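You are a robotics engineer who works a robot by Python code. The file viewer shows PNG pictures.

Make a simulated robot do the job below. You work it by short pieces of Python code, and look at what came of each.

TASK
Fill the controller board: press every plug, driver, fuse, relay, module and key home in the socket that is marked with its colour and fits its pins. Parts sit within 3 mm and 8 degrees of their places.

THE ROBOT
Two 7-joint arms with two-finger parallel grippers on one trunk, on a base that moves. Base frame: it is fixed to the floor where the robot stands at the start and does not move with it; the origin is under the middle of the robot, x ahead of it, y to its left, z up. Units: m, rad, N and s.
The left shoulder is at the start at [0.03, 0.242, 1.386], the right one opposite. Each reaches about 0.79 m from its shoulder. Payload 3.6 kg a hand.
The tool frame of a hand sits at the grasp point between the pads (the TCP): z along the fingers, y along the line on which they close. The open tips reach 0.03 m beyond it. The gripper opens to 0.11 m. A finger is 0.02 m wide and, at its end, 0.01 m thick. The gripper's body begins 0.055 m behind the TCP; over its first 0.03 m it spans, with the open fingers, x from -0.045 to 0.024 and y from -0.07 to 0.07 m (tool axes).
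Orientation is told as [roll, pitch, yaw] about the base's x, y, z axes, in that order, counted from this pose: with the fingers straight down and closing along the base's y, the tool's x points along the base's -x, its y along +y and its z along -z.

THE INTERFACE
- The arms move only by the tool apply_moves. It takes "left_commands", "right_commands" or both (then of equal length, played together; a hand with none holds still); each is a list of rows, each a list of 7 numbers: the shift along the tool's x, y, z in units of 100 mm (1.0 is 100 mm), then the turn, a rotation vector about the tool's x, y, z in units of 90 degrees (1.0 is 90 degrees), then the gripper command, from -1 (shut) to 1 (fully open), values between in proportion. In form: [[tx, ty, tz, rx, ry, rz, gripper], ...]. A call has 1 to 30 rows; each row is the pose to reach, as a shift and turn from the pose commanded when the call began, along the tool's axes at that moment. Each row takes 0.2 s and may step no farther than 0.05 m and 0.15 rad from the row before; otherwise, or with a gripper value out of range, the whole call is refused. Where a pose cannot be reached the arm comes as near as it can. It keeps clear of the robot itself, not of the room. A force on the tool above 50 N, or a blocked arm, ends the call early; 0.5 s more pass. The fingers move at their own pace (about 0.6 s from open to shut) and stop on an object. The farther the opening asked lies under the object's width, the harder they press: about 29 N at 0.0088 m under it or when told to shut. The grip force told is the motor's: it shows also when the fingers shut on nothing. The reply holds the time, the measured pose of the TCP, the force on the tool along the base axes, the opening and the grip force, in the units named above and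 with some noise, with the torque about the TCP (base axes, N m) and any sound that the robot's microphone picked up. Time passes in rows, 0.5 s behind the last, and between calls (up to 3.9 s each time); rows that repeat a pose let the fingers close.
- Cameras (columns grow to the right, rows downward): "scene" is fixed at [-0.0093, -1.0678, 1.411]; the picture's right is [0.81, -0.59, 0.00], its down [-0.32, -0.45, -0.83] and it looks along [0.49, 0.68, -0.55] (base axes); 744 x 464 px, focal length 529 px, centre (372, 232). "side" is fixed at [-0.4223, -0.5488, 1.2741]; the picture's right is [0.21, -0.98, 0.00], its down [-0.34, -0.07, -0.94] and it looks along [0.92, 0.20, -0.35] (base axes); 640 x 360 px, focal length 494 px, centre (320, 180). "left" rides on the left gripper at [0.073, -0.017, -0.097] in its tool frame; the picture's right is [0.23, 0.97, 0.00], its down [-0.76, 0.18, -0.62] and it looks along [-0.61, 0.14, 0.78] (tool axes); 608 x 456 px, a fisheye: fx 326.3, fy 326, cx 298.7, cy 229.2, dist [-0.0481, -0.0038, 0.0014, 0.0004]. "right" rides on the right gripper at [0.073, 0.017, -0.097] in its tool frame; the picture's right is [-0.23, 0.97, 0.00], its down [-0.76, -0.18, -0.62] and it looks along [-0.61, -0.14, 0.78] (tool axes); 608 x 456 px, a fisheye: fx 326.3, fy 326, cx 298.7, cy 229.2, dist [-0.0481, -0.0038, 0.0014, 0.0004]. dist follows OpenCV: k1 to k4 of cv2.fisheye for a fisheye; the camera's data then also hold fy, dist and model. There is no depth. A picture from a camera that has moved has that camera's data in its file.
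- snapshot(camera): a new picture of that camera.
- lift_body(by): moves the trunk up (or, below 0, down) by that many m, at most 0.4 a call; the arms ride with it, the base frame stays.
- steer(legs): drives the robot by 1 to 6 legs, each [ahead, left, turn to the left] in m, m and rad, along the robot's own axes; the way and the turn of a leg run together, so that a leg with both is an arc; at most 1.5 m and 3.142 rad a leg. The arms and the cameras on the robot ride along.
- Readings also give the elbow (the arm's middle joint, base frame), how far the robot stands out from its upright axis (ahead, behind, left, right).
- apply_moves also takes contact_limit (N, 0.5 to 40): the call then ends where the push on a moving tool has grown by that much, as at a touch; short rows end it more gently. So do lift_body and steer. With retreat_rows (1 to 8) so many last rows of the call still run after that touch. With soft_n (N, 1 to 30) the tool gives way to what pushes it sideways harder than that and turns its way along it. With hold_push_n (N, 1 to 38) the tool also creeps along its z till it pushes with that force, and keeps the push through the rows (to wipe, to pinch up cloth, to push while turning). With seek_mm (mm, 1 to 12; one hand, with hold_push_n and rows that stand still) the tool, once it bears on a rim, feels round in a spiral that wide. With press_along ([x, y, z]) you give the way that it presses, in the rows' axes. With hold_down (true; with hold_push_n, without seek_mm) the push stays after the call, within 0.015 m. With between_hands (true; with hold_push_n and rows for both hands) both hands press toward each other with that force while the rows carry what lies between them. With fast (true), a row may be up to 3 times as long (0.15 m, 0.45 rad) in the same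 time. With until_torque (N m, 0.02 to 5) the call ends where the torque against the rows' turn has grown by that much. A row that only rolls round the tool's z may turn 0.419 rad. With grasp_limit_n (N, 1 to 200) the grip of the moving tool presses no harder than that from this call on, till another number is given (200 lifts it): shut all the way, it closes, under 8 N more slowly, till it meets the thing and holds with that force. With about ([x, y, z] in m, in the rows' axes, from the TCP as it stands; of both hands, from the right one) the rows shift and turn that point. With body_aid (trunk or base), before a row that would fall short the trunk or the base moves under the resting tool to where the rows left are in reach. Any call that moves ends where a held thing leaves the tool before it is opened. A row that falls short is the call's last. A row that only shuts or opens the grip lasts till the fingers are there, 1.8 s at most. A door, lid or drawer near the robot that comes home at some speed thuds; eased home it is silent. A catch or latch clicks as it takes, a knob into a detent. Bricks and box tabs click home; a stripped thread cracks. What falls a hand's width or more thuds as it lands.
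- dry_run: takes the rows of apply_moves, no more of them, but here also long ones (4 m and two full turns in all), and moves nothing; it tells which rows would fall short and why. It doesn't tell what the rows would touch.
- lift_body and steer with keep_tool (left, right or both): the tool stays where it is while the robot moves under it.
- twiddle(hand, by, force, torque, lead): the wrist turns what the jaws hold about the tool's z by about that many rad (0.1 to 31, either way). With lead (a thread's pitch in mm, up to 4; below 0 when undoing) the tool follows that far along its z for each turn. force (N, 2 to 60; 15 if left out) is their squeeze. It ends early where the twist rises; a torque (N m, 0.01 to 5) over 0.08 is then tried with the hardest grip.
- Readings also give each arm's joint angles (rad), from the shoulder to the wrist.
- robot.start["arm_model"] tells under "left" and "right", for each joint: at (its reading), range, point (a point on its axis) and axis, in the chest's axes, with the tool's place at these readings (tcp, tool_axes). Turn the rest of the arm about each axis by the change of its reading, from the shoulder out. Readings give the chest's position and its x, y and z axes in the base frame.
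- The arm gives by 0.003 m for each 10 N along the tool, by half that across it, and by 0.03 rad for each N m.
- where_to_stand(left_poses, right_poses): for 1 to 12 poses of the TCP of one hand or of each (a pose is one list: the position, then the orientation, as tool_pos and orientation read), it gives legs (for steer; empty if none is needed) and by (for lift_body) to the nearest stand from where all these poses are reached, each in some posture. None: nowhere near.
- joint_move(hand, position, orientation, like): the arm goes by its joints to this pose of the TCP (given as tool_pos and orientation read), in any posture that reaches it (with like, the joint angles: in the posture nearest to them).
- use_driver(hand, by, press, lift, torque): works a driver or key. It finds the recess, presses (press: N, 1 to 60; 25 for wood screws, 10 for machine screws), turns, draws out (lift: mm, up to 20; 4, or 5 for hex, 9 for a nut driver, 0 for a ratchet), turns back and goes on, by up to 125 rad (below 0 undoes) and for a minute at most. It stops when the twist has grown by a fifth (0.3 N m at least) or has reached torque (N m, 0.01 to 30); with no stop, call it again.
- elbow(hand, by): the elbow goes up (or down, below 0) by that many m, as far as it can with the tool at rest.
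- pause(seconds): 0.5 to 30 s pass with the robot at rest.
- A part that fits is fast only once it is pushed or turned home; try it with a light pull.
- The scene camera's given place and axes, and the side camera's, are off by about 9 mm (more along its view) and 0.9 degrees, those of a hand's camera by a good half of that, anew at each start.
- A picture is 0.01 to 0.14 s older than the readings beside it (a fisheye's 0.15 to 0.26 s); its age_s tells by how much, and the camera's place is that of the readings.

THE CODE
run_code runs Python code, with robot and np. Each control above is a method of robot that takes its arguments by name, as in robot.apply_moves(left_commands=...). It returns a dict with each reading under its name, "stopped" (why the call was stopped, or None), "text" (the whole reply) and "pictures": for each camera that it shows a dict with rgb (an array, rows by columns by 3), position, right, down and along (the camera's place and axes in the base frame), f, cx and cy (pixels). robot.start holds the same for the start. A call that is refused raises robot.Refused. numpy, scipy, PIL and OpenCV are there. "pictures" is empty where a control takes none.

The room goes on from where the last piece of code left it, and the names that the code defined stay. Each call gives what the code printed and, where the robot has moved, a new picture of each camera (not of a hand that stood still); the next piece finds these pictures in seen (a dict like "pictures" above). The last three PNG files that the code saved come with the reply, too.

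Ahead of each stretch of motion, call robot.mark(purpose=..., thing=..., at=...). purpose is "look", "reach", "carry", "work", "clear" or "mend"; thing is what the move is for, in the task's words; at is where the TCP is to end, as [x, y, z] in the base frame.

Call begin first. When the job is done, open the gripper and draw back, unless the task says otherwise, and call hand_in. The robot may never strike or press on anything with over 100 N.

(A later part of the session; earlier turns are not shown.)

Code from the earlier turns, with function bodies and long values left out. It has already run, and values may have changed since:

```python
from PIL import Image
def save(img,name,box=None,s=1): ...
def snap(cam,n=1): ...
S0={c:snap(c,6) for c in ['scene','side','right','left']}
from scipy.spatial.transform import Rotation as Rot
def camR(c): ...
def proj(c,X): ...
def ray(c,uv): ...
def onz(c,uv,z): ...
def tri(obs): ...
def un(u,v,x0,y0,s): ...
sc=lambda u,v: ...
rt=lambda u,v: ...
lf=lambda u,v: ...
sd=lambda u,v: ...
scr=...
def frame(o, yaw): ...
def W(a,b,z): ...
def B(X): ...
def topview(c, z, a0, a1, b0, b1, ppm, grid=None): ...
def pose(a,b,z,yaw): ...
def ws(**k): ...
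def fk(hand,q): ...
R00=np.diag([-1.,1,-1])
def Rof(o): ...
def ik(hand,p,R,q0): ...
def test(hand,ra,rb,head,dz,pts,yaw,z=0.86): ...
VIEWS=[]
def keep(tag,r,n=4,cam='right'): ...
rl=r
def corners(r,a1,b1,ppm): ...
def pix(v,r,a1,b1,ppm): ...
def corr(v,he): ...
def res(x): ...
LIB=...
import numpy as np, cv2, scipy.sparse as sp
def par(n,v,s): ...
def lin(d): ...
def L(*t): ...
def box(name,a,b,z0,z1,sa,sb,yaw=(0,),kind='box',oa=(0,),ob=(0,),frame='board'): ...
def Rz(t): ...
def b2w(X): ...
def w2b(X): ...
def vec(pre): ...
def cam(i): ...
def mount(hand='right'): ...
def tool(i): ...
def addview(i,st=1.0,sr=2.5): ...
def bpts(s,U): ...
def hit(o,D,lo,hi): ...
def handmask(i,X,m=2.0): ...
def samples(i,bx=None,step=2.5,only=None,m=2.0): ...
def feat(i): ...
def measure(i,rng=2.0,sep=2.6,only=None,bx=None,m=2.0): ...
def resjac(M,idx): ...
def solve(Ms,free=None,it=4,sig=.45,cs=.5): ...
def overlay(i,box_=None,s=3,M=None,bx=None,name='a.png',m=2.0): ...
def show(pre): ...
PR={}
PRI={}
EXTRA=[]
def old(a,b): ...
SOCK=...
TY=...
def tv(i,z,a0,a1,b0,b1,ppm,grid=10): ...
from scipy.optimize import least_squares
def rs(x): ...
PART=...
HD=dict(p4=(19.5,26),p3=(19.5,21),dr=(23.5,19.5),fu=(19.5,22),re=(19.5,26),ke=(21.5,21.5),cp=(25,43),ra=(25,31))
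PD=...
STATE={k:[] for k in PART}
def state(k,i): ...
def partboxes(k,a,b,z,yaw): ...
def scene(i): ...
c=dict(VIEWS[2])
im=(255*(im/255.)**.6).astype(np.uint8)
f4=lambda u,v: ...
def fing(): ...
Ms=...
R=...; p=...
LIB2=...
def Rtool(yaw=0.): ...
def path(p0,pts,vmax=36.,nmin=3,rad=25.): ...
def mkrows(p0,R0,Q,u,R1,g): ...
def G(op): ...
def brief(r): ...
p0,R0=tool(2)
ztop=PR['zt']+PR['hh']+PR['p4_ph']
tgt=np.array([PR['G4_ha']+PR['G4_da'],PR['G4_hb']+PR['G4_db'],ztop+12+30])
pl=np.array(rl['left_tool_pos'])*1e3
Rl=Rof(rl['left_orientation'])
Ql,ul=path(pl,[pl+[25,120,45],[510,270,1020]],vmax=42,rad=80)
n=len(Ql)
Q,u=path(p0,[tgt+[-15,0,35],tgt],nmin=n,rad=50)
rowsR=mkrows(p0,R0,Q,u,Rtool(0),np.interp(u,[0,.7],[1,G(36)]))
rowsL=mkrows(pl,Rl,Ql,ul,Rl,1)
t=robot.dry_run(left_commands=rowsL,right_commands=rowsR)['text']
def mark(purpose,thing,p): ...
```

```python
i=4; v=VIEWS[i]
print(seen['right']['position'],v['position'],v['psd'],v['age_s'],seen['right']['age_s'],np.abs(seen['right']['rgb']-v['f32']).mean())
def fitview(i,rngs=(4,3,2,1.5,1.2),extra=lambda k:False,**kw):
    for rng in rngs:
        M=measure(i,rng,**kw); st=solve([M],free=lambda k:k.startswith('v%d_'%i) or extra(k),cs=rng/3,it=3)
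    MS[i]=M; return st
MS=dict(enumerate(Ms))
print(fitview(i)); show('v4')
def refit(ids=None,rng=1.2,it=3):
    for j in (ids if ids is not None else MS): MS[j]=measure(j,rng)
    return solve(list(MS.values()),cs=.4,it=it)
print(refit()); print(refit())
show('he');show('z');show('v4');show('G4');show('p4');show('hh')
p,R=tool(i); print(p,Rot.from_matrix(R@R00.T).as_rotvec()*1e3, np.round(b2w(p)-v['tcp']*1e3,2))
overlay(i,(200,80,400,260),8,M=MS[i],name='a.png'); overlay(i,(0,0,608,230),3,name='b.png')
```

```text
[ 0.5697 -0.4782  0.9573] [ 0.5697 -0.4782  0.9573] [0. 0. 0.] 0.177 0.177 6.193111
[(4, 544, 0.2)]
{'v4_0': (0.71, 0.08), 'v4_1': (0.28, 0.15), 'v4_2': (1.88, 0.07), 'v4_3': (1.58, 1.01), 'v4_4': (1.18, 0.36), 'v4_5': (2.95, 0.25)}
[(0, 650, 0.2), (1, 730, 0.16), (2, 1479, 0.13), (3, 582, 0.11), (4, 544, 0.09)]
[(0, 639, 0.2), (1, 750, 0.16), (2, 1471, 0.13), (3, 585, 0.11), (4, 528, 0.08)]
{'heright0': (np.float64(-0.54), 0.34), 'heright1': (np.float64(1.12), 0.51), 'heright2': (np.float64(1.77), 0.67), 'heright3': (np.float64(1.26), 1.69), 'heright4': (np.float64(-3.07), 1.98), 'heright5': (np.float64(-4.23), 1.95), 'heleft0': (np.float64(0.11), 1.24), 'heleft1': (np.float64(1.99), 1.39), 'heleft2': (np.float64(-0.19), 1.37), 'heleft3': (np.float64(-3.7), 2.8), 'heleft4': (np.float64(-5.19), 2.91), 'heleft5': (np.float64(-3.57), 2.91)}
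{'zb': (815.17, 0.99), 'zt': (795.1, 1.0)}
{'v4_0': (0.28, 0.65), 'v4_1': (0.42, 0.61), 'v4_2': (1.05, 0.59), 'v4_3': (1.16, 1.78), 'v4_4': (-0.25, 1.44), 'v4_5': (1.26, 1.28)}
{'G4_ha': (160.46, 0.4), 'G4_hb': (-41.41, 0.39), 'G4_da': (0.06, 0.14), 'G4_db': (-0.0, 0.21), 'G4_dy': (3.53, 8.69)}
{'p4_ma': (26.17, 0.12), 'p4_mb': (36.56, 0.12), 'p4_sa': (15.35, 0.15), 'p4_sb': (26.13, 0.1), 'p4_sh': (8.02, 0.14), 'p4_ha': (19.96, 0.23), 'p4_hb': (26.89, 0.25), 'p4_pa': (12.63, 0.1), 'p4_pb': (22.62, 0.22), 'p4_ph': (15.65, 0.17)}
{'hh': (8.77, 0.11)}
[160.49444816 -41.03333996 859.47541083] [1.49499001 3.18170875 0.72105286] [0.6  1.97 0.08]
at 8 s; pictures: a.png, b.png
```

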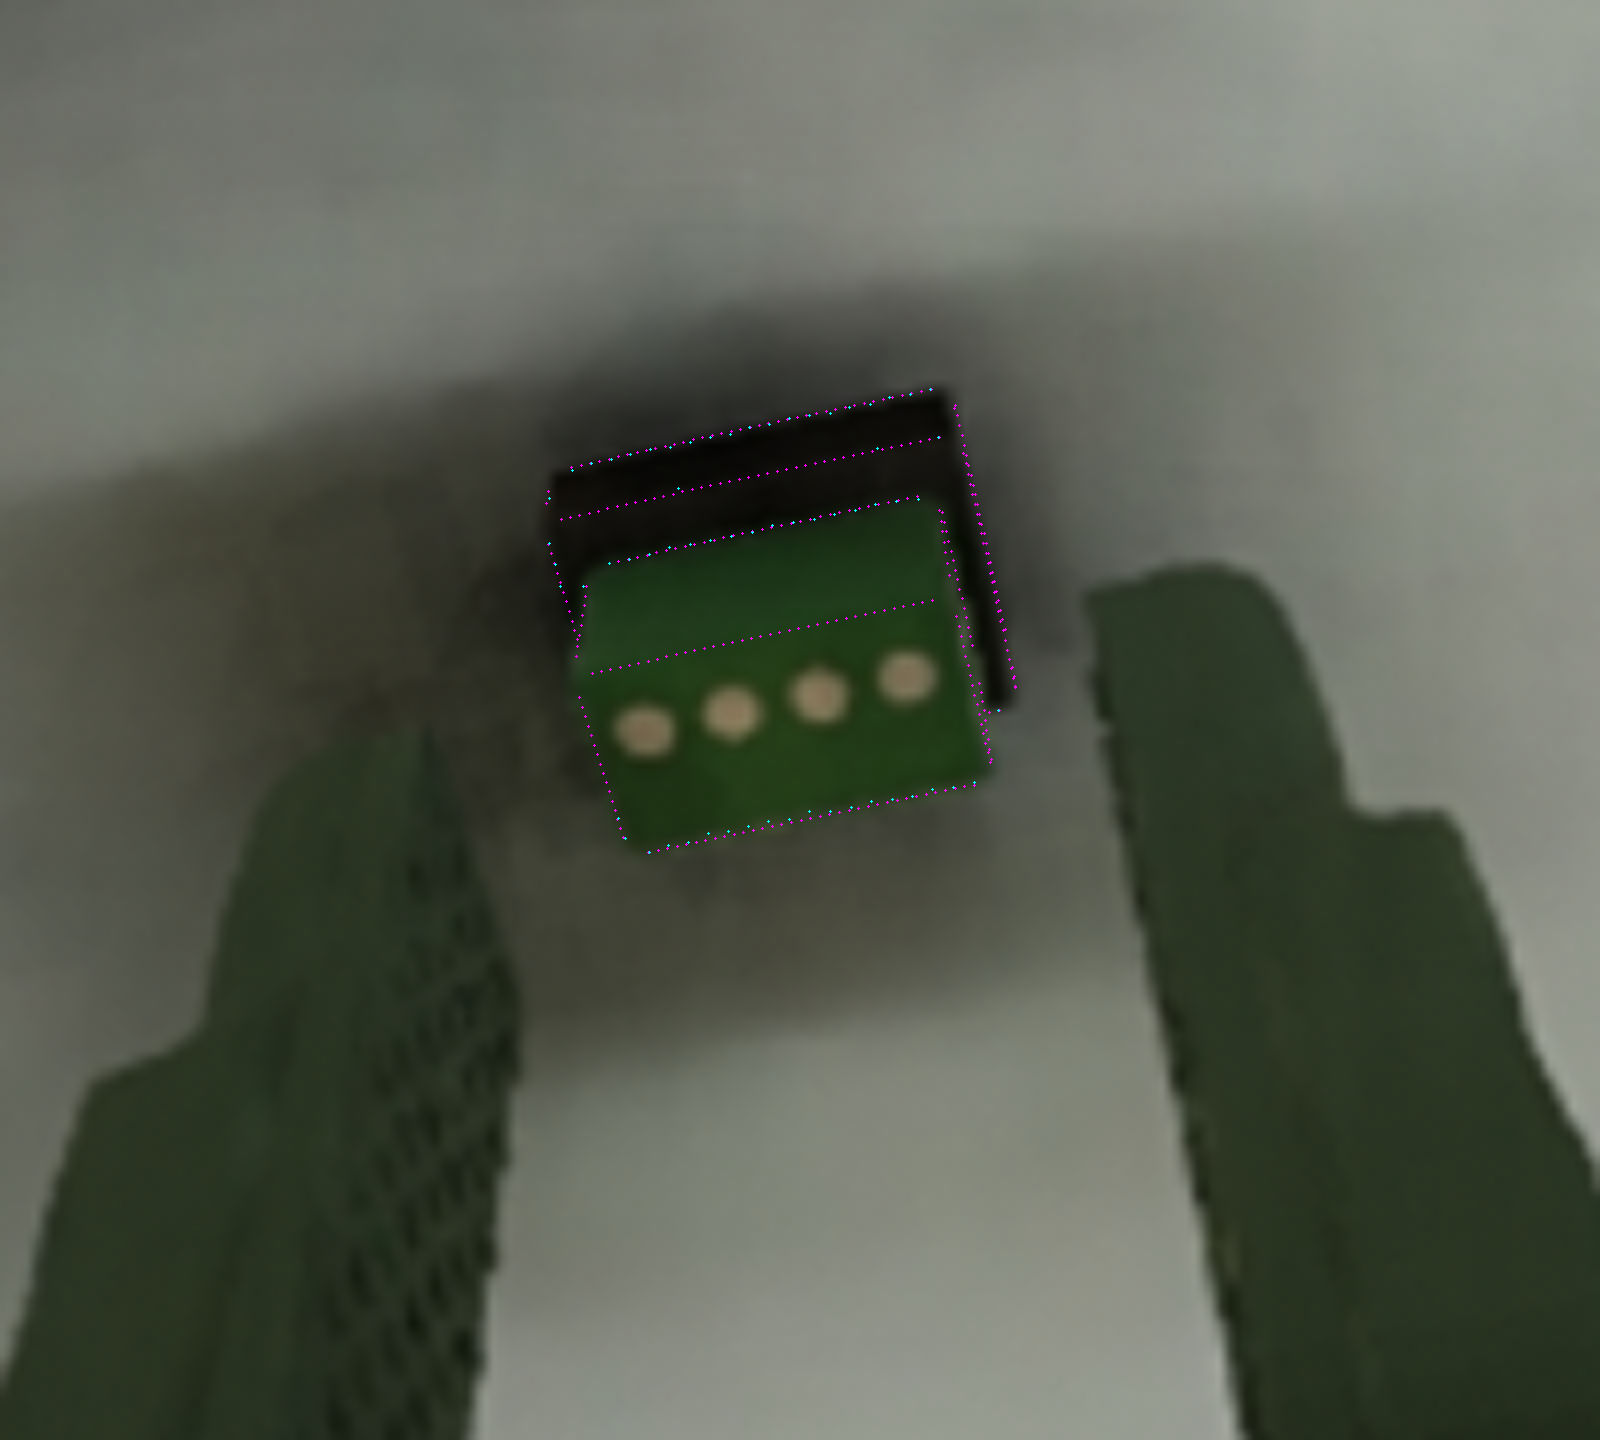

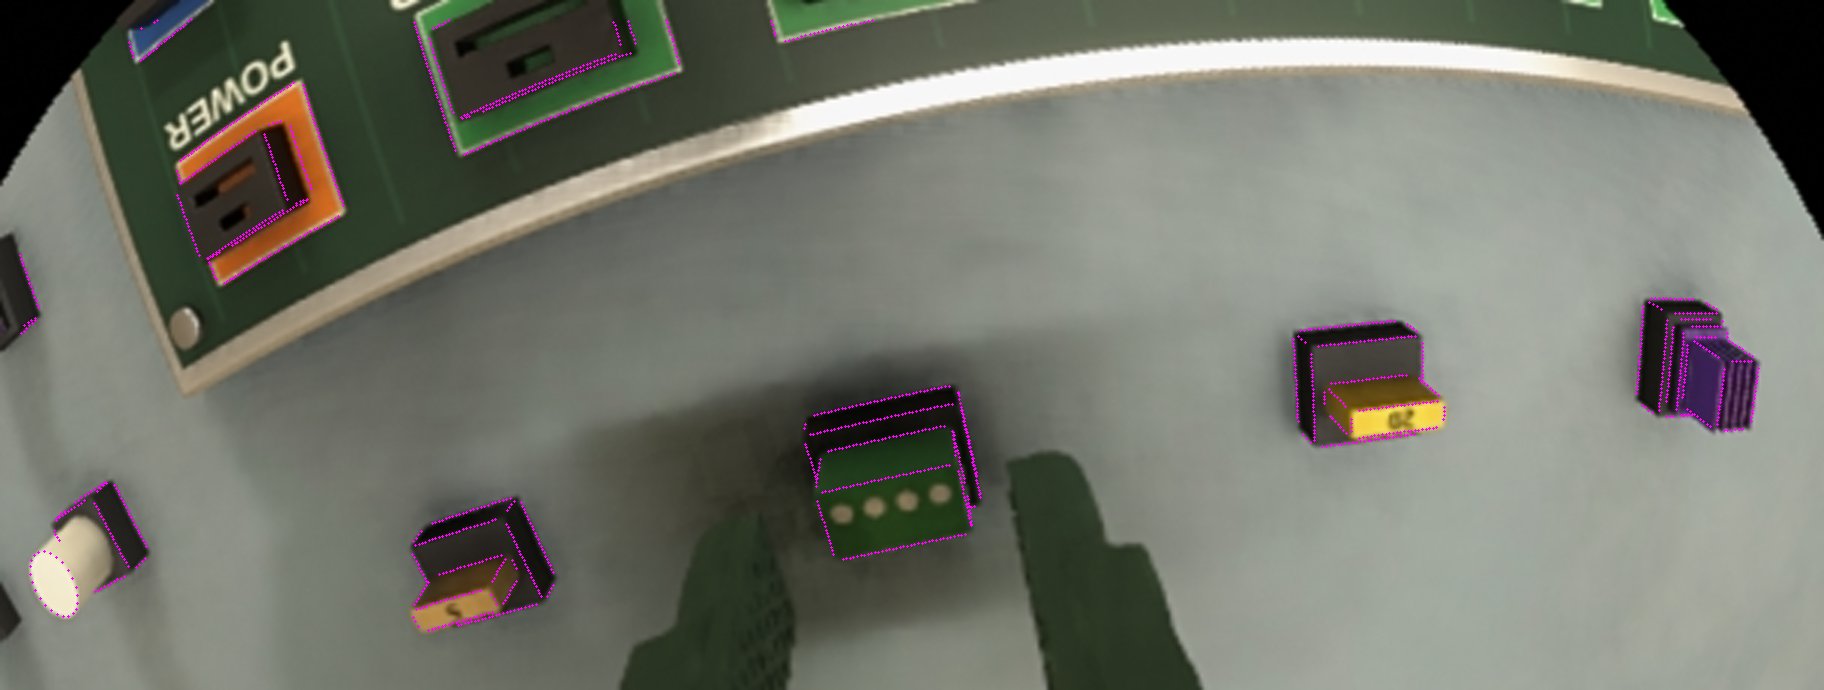

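```python
LIB=LIB.replace("(G[r,j]>5)","(G[r,j]>2.8)").replace("G[r,j]/15","G[r,j]/12"); exec(LIB)
f8=lambda u,v:un(u,v,200,80,8)
_f0=fing
def fing2():
    p,R=mount(); c=dict(VIEWS[2]); c['position']=p; c['right'],c['down'],c['along']=R; z=PR['tipz']; w=PR['fw']; o=[]; h=35.8/2
    for X,uv in[((-w,-h,z),f8(520,990)),((w,-h,z),f8(428,728)),((w,h,z),f8(1087,595))]:
        o+=list((proj(c,np.array(X))-uv)/.8)
    return np.array(o)
print(fing2()*.8)
EXTRA[:]=[(fing,['heright%d'%j for j in range(6)]+['tipz','fw']),(fing2,['heright%d'%j for j in range(6)]+['tipz','fw'])]
refit(); print(fing2()*.8); show('heright')
def look(tag,r,n=6,held=None):
    v=keep(tag,r,n); v['held']=held; v['F']=np.array(r['right_contact_force']); i=len(VIEWS)-1; addview(i,1.3,2.5); return i
p0,R0=tool(4)
tgt=np.array([PR['G4_ha']+PR['G4_da'],PR['G4_hb']+PR['G4_db'],PR['zt']+PR['hh']+3+30]); print(p0,tgt)
Q,u=path(p0,[tgt]); rows=mkrows(p0,R0,Q,u,Rtool(0),G(36)); rows.append(rows[-1][:6]+[-1.])
mark('reach','green plug',tgt)
r=robot.apply_moves(right_commands=rows); brief(r)
i=look('grip G4',r); print(fitview(i,m=.5)); p,R=tool(i); print(p,Rot.from_matrix(R@R00.T).as_rotvec()*1e3, np.round(b2w(p)-VIEWS[i]['tcp']*1e3,2))
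overlay(i,(220,110,380,270),8,M=MS[i],name='a.png',m=.5)
```

```text
[ 1.80223084  2.22767185  1.10624248  0.09196459 -1.09078079 -0.24620277]
[ 1.48717712  1.70324209  0.97329344  0.04476108 -1.19998073 -0.25645097]
{'heright0': (np.float64(-0.51), 0.31), 'heright1': (np.float64(1.16), 0.5), 'heright2': (np.float64(1.87), 0.65), 'heright3': (np.float64(1.75), 1.68), 'heright4': (np.float64(-3.53), 1.94), 'heright5': (np.float64(-3.79), 1.87)}
[160.34148806 -41.09474721 859.51231588] [160.56389677 -41.37831131 836.83416933]
t: 9.5 | right_tool_pos: [0.6374, -0.5148, 0.8386] | right_orientation: [-0.001, -0.002, -0.276] | right_contact_force: [-1.7, 0.4, -0.5] | right_ft_torque: [0.02, -0.13, -0.01] | right_opening: 0.0268 | right_grip_force: 28.9 | right_joint angles: [0.569, 0.415, 0.105, 1.419, 2.538, 2.452, 2.304] | right joints allow a turn about the tool's z of: [1.222, -5.411]
[(5, 548, 0.09)]
[160.70855175 -41.10204036 836.12253509] [-1.52780476 -3.30207159  0.57488701] [-1.    0.25 -2.48]
at 10 s; pictures: scene, right, side, a.png
```

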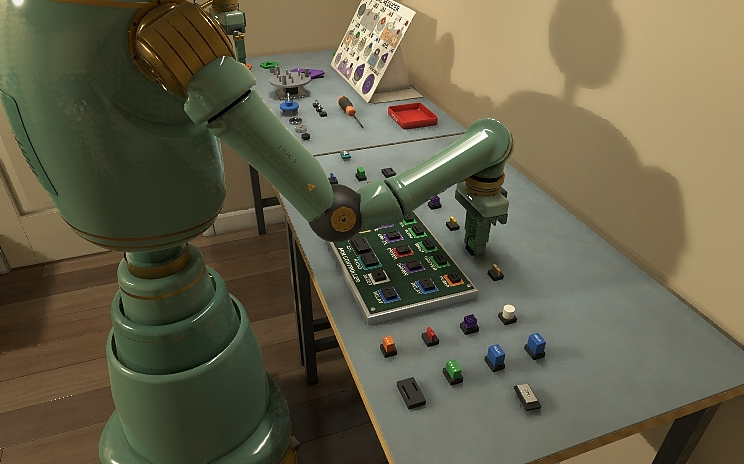

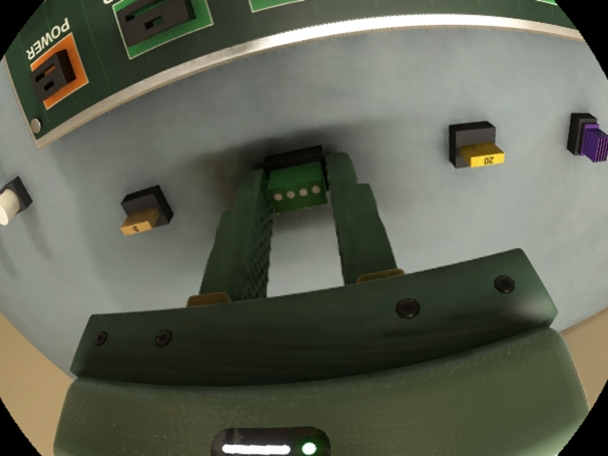

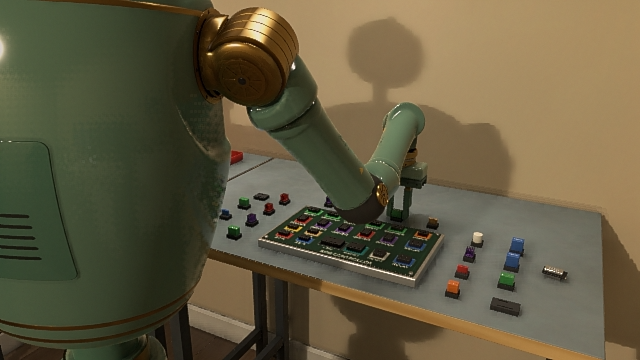

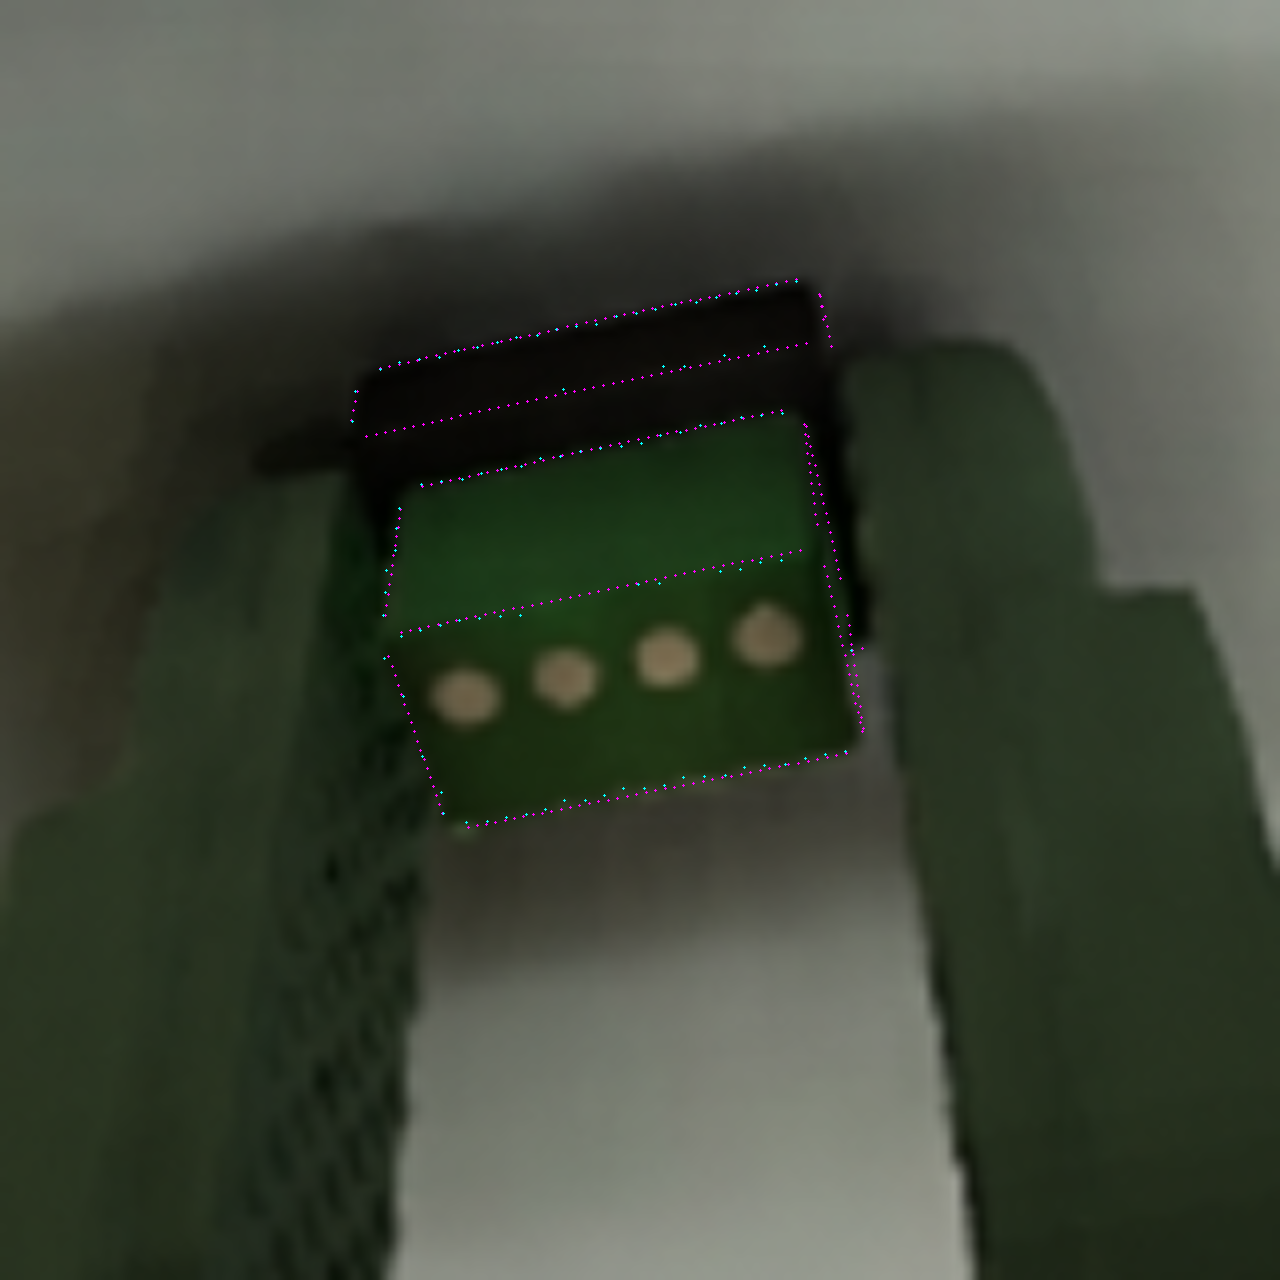

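```python
par('pad',0,1.)
g8=lambda u,v:un(u,v,220,110,8)
FO=[(55,(-1,-1),f4(466,482)),(55,(-1,1),f4(1356,308)),(55,(1,-1),f4(408,360)),(55,(1,1),f4(1347,160)),
    (17.9,(-1,-1),f8(520,990)),(17.9,(1,-1),f8(428,728)),(17.9,(1,1),f8(1087,595)),(13.4,(1,-1),g8(345,470)),(13.4,(1,1),g8(838,360))]
def fing():
    p,R=mount(); c=dict(VIEWS[2]); c['position']=p; c['right'],c['down'],c['along']=R; z=PR['tipz']; w=PR['fw']; o=[]
    for h,(sx,sy),uv in FO: o+=list((proj(c,np.array([sx*w,sy*(h+PR['pad']),z]))-uv)/.8)
    for y,uv in[(-1,f4(345,832)),(1,f4(1540,645))]:
        y=y*(55+PR['pad']); q=proj(c,np.array([[-w,y,-18.],[-w,y,-26.]])); t=q[1]-q[0]; t/=np.linalg.norm(t); d=uv-q[0]; o.append((t[0]*d[1]-t[1]*d[0])/.8)
    return np.array(o)
EXTRA[:]=[(fing,['heright%d'%j for j in range(6)]+['tipz','fw','pad'])]
print(refit()); print(np.round(fing()*.8,1)); show('heright');show('tipz');show('fw');show('pad');show('z');show('hh')
for i in(0,1,2,4,5):
    p,R=tool(i); print(i,np.round(p,2),np.round(b2w(p)-VIEWS[i]['tcp']*1e3,2),np.round(vec('v%d_'%i),1))
print('tip above holder top',tool(5)[0][2]-PR['tipz']-PR['zt']-PR['hh'])
def bright(i,box_,s=8,g=.5):
    x0,y0,x1,y1=box_; f=VIEWS[i]['f32'][y0:y1,x0:x1]; f=cv2.resize(f,None,fx=s,fy=s,interpolation=cv2.INTER_CUBIC)
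    return (255*np.clip(f/np.percentile(f,99.5),0,1)**g).astype(np.uint8)
Image.fromarray(bright(5,(220,125,380,235),10)).save('a.png')
sv=snap('scene',3); save(sv['rgb'],'b.png',(440,200,520,290),12)
```

```text
[(0, 644, 0.2), (1, 748, 0.15), (2, 1501, 0.13), (3, 609, 0.12), (4, 559, 0.08), (5, 553, 0.07)]
[ 0.2 -0.3 -0.5 -0.3 -0.5 -0.9 -0.1 -0.   0.7  1.7  0.1  0.1 -0.4 -0.6
  0.1  0.1  0.6  0.7 -0.5  0.1]
{'heright0': (np.float64(-0.54), 0.28), 'heright1': (np.float64(1.29), 0.49), 'heright2': (np.float64(0.3), 0.91), 'heright3': (np.float64(2.41), 1.57), 'heright4': (np.float64(-3.69), 1.8), 'heright5': (np.float64(-4.08), 1.79)}
{'tipz': (30.23, 0.67)}
{'fw': (9.63, 0.13)}
{'pad': (0.59, 0.22)}
{'zb': (816.74, 1.09), 'zt': (796.74, 1.1)}
{'hh': (8.78, 0.08)}
0 [-134.14  -23.29 1122.51] [-1.54  1.45  1.61] [ 0.2 -0.9 -0.5  0.5  0.5 -0.3]
1 [  31.34  -68.89 1121.29] [-3.33  3.28  0.69] [ 0.3 -1.5 -1.3 -2.9  1.  -0.8]
2 [ 32.8  -69.34 941.5 ] [0.75 1.14 2.3 ] [-0.4  1.9  0.4  0.  -1.6 -1. ]
4 [161.05 -41.26 859.88] [0.58 1.94 0.48] [ 0.3  0.7  0.7  0.9 -0.1  0.7]
5 [161.45 -41.27 836.49] [-1.03  0.13 -2.11] [-0.3 -0.9  1.4  0.8 -0.9  1.3]
tip above holder top 0.7389953968175575
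at 10 s; pictures: a.png, b.png
```

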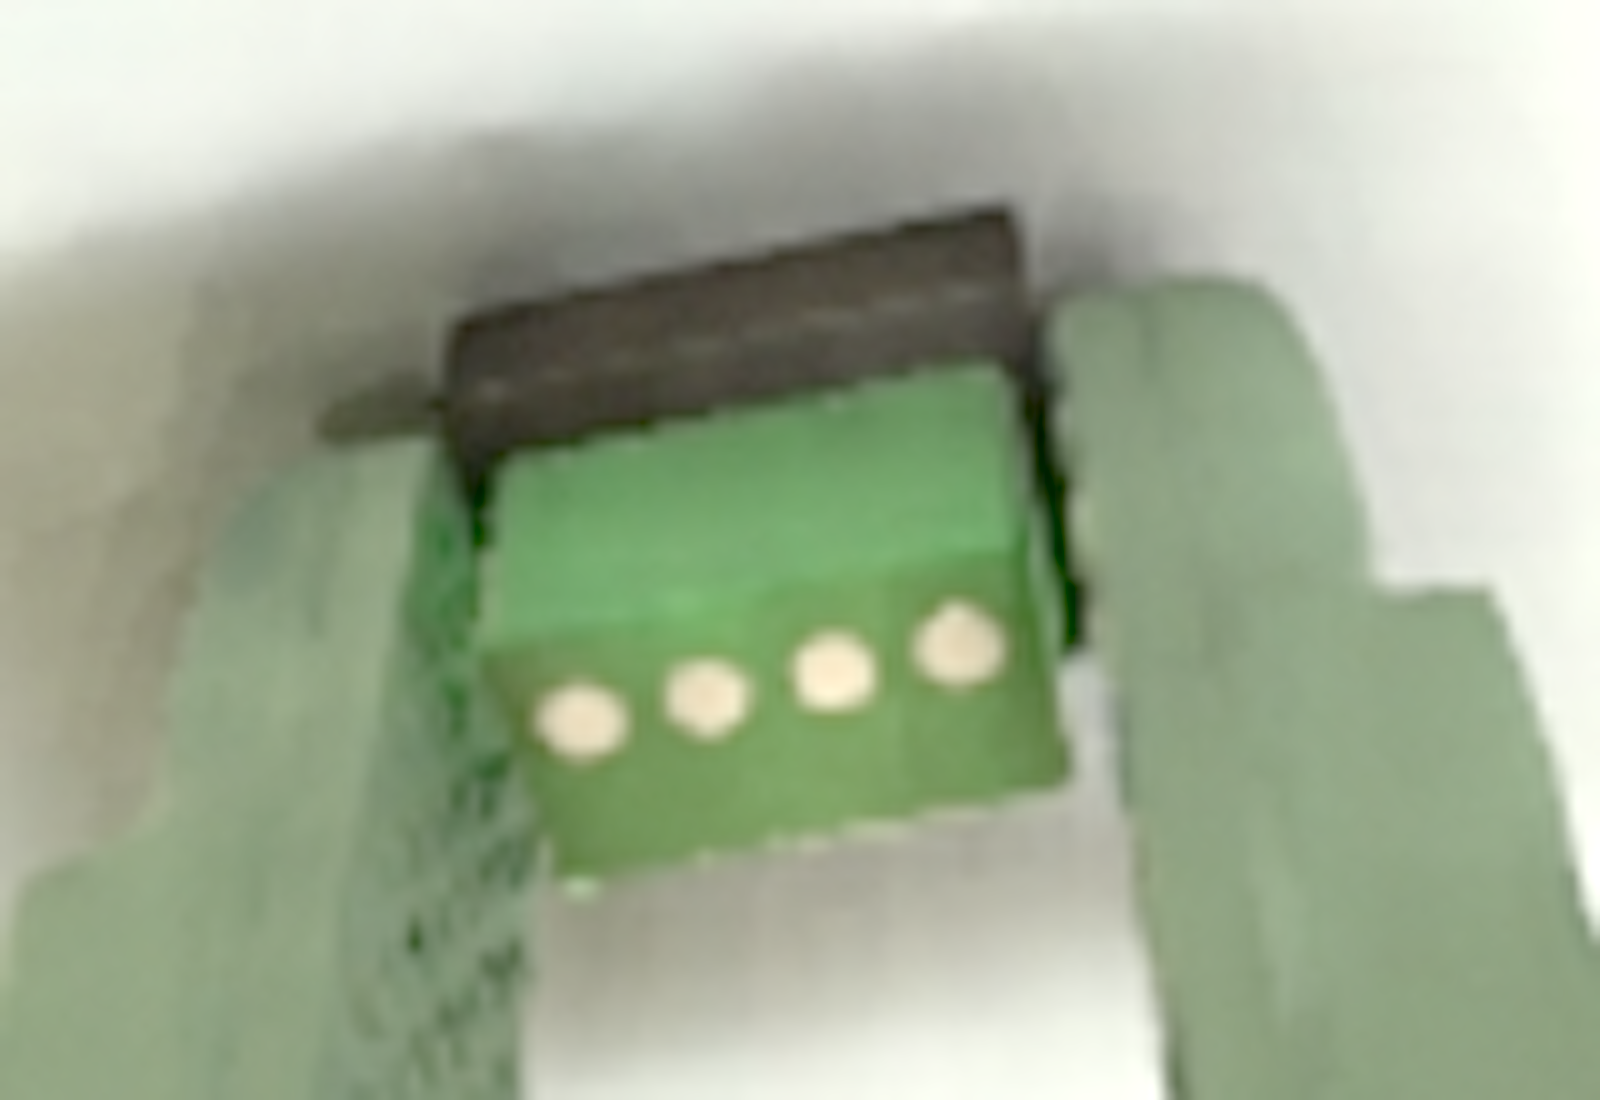

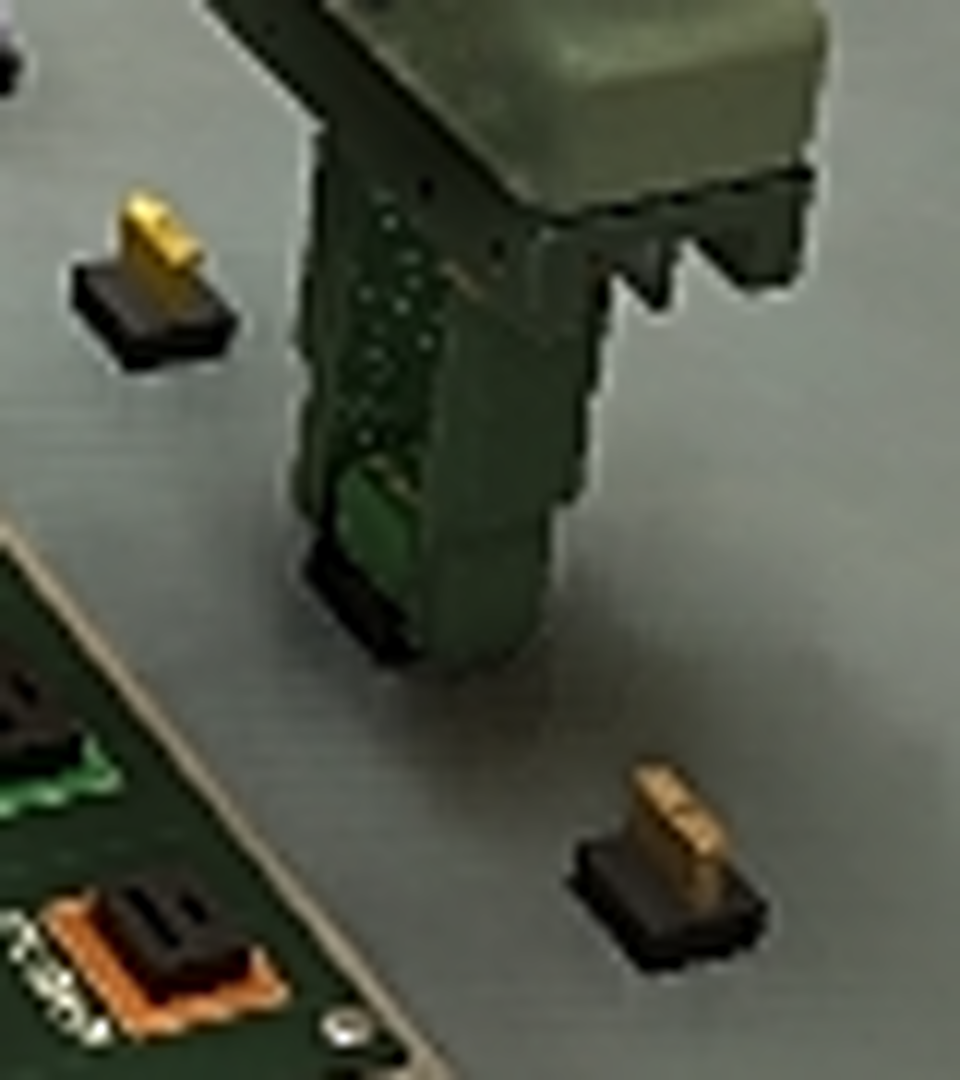

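```python
LIB=LIB.replace("v=VIEWS[i]; p,R=tool(i); o=","v=VIEWS[i]\n    if 'dist' not in v: return np.zeros(len(X),bool)\n    p,R=tool(i); o=")
LIB=LIB.replace("(uv[:,0]<601)&(uv[:,1]>6)&(uv[:,1]<449)","(uv[:,0]<c['rgb'].shape[1]-7)&(uv[:,1]>6)&(uv[:,1]<c['rgb'].shape[0]-7)")
exec(LIB)
_state=state
def state(k,i):
    return _state(k,VIEWS[i].get('when',i))
FIX={}
for cn in('scene','side'):
    q=dict(S0[cn]); q.update(tag='start',hand=cn,when=0); VIEWS.append(q); i=len(VIEWS)-1; FIX[cn]=i; addview(i,.01,.01)
    for j in range(6): par('he'+cn+str(j),0,8 if j<3 else 15)
    P3={k:np.array([a,b,PR['zb']+1]) for k,(a,b) in dict(nr=(-90,-157),nl=(-90,157),fr=(90,-157),fl=(90,157)).items()}
    # screws from the hand views
    for k in P3:
        P3[k]=onz(cam(0),scr[k]['right'],PR['zb']+1)
    def rs(x):
        for j in range(6): PR['he'+cn+str(j)]=x[j]
        c=cam(i); return np.r_[np.concatenate([(proj(c,P3[k])-o[cn])/.4 for k,o in scr.items() if cn in o]),x[:3]/8,x[3:]/15]
    s=least_squares(rs,np.zeros(6)); rs(s.x); print(cn,np.round(s.x,1),np.round(s.fun,1))
    print(fitview(i,(2,1.5,1.2,1.2),extra=lambda k:k.startswith('he'+cn))); show('he'+cn)
def fixview(cn,n=3):
    q=snap(cn,n); q.update(tag='now',hand=cn); c=cam(FIX[cn]); c['rgb']=q['rgb']; c['f32']=q['f32']; return c
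c=fixview('scene'); x0,y0,s=450,215,20
im=cv2.resize(c['f32'][y0:y0+50,x0:x0+50],None,fx=s,fy=s,interpolation=cv2.INTER_CUBIC); im=(255*np.clip(im/130,0,1)**.6).astype(np.uint8); im0=im.copy()
p,R=tool(5)
def ln(A,Bq,col): 
    uv=(proj(c,np.array([A,Bq]))-[x0,y0]+.5)*s-.5; cv2.line(im,tuple(uv[0].astype(int)),tuple(uv[1].astype(int)),col,1)
for sg in(-1,1):
    cs=[p+R@np.array([x,sg*y,30.]) for x,y in[(-10,13.4),(10,13.4),(10,23.4),(-10,23.4)]]
    for j in range(4): ln(cs[j],cs[(j+1)%4],(255,0,255)); ln(cs[j],cs[j]+[0,0,22],(255,0,255))
for p_ in (samples(FIX['scene'],step=.3)['uv']-[x0,y0]+.5)*s-.5: cv2.circle(im,(int(p_[0]),int(p_[1])),1,(0,255,255),-1)
Image.fromarray(np.hstack([im0,im])).save('a.png')
overlay(FIX['scene'],(280,130,570,430),4,name='b.png')
```

```text
scene [-0.9  7.9 -4.7 13.2 -1.5  3.2] [-0.4  0.5  0.6 -0.3  0.4 -0.3 -0.6  0.1 -0.1  1.  -0.6  0.9 -0.1  0.2]
[(6, 419, 0.13)]
{'hescene0': (np.float64(-2.12), 0.82), 'hescene1': (np.float64(4.39), 0.81), 'hescene2': (np.float64(-6.94), 0.61), 'hescene3': (np.float64(16.75), 0.77), 'hescene4': (np.float64(-2.09), 0.84), 'hescene5': (np.float64(4.59), 0.73)}
side [ 2.8  2.1 -3.6 -8.4 -5.7  0.6] [ 0.1  0.4 -0.  -0.1 -0.1 -0.3  0.4  0.3 -0.5 -0.6 -0.4  0. ]
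[(7, 322, 0.15)]
{'heside0': (np.float64(-1.18), 1.82), 'heside1': (np.float64(-3.12), 1.21), 'heside2': (np.float64(-5.01), 0.66), 'heside3': (np.float64(-2.8), 1.1), 'heside4': (np.float64(-9.43), 1.65), 'heside5': (np.float64(2.23), 0.54)}
at 10 s; pictures: a.png, b.png
```

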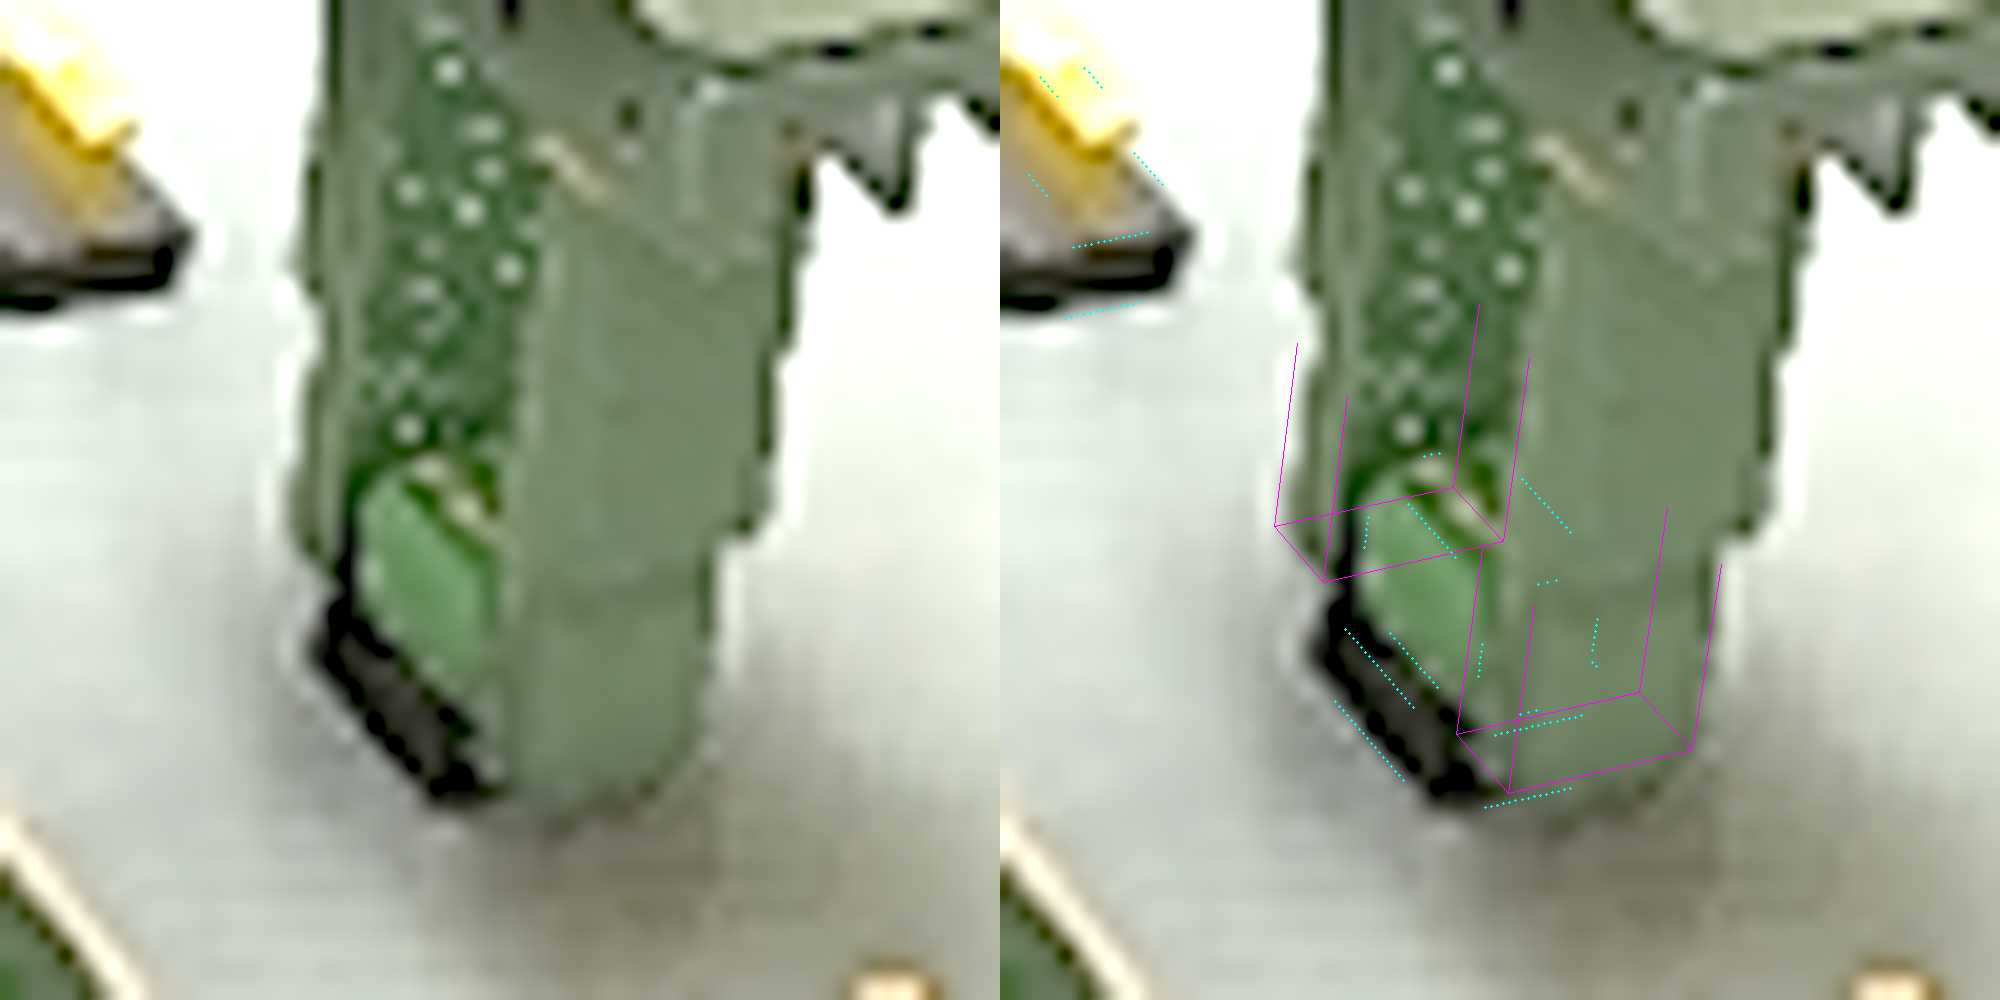

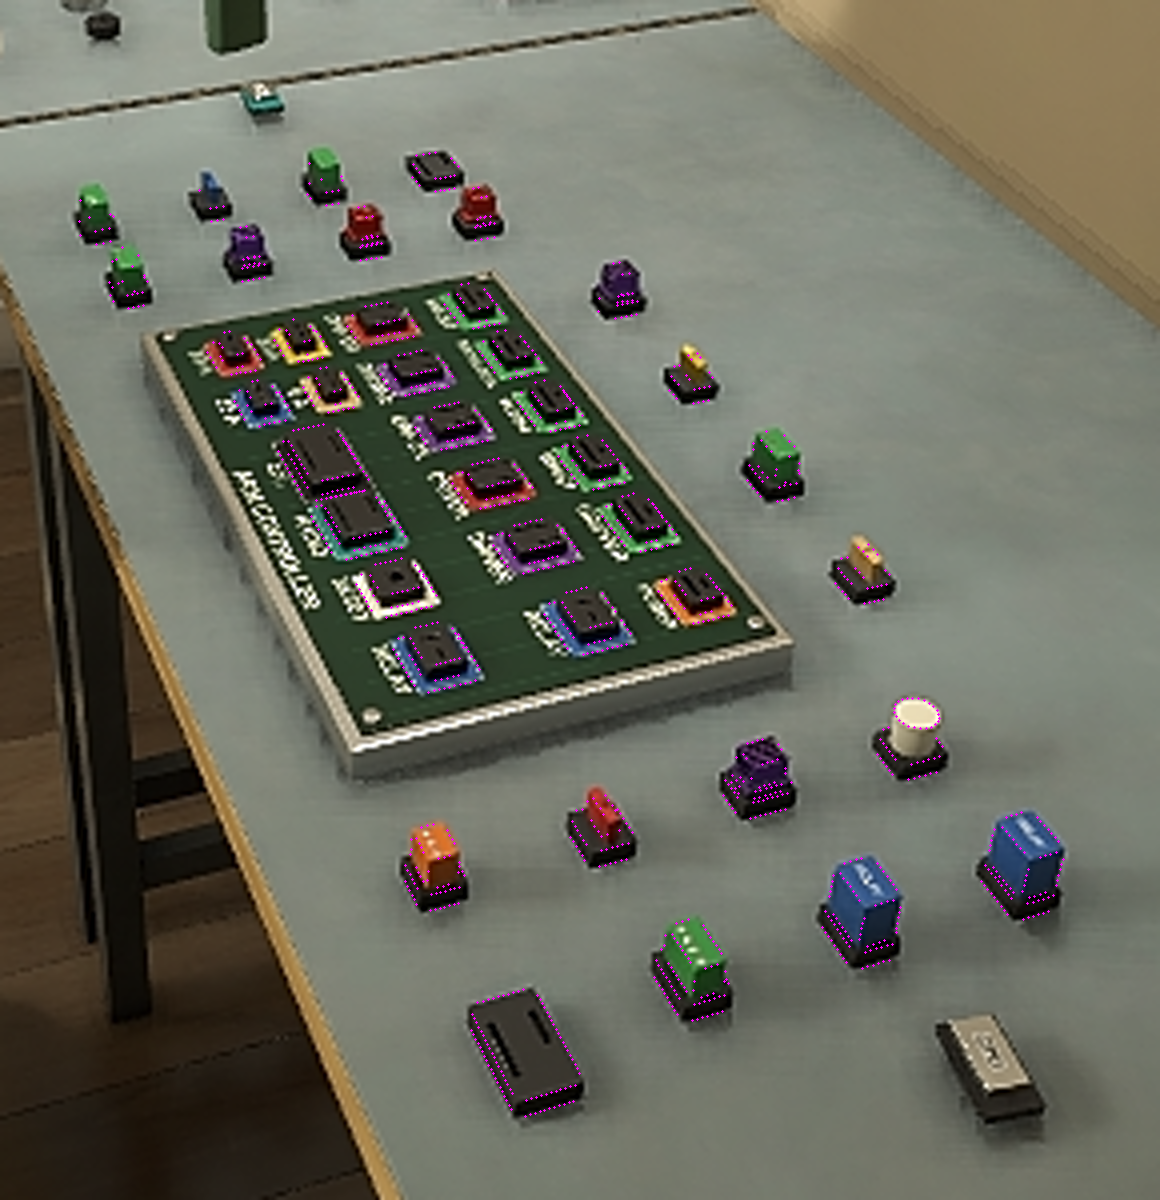

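```python
PRI['tipz']=(26.5,.5)
print(refit(it=4)); print(refit()); show('heright');show('tipz');show('z');show('hh');show('p4')
p0,R0=tool(5); print('tip above holder top',p0[2]-30-PR['zt']-PR['hh'])
tgt=np.array([PR['G4_ha']+PR['G4_da'],PR['G4_hb']+PR['G4_db'],PR['zt']+PR['hh']+3.3+30]); print(p0,tgt)
Q,u=path(p0,[tgt]); rows=[[0,0,0,0,0,0,G(34)]]+mkrows(p0,R0,Q,u,Rtool(0),G(34)); rows.append(rows[-1][:6]+[-1.])
mark('mend','green plug',tgt)
r=robot.apply_moves(right_commands=rows); brief(r)
i=look('grip G4',r); print(fitview(i,m=.5)); p,R=tool(i); print(i,p,Rot.from_matrix(R@R00.T).as_rotvec()*1e3, np.round(b2w(p)-VIEWS[i]['tcp']*1e3,2))
overlay(i,(220,110,380,270),8,M=MS[i],name='a.png',m=.5)
```

```text
[(0, 641, 0.21), (1, 751, 0.15), (2, 1486, 0.13), (3, 609, 0.13), (4, 570, 0.08), (5, 556, 0.07), (6, 419, 0.12), (7, 321, 0.13)]
[(0, 616, 0.2), (1, 747, 0.15), (2, 1438, 0.12), (3, 583, 0.13), (4, 578, 0.09), (5, 574, 0.08), (6, 425, 0.11), (7, 322, 0.14)]
{'heright0': (np.float64(-0.59), 0.27), 'heright1': (np.float64(3.28), 0.4), 'heright2': (np.float64(-1.87), 0.85), 'heright3': (np.float64(2.63), 1.46), 'heright4': (np.float64(-4.13), 1.71), 'heright5': (np.float64(-4.1), 1.68)}
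{'tipz': (26.82, 0.49)}
{'zb': (819.62, 1.0), 'zt': (799.71, 1.01)}
{'hh': (8.75, 0.08)}
{'p4_ma': (26.1, 0.11), 'p4_mb': (36.6, 0.11), 'p4_sa': (15.33, 0.12), 'p4_sb': (26.04, 0.09), 'p4_sh': (8.05, 0.11), 'p4_ha': (19.98, 0.22), 'p4_hb': (26.94, 0.23), 'p4_pa': (12.54, 0.08), 'p4_pb': (22.57, 0.11), 'p4_ph': (15.55, 0.12)}
tip above holder top -1.9261935347820902
[161.25090069 -41.22555994 836.53310509] [160.58579854 -41.4510727  841.75929863]
t: 11.7 | right_tool_pos: [0.6346, -0.5149, 0.8429] | right_orientation: [-0.001, -0.002, -0.276] | right_contact_force: [-0.9, -0.6, -1.1] | right_ft_torque: [0.04, 0.02, -0.01] | right_opening: 0.0218 | right_grip_force: 29.4 | right_joint angles: [0.569, 0.428, 0.096, 1.435, 2.536, 2.478, 2.297] | right joints allow a turn about the tool's z of: [1.222, -5.411]
[(8, 567, 0.08)]
8 [160.32049231 -41.79227917 841.88252232] [-1.9027263  -2.9162619   0.50078478] [ 0.81  0.12 -1.02]
at 12 s; pictures: scene, right, side, a.png
```

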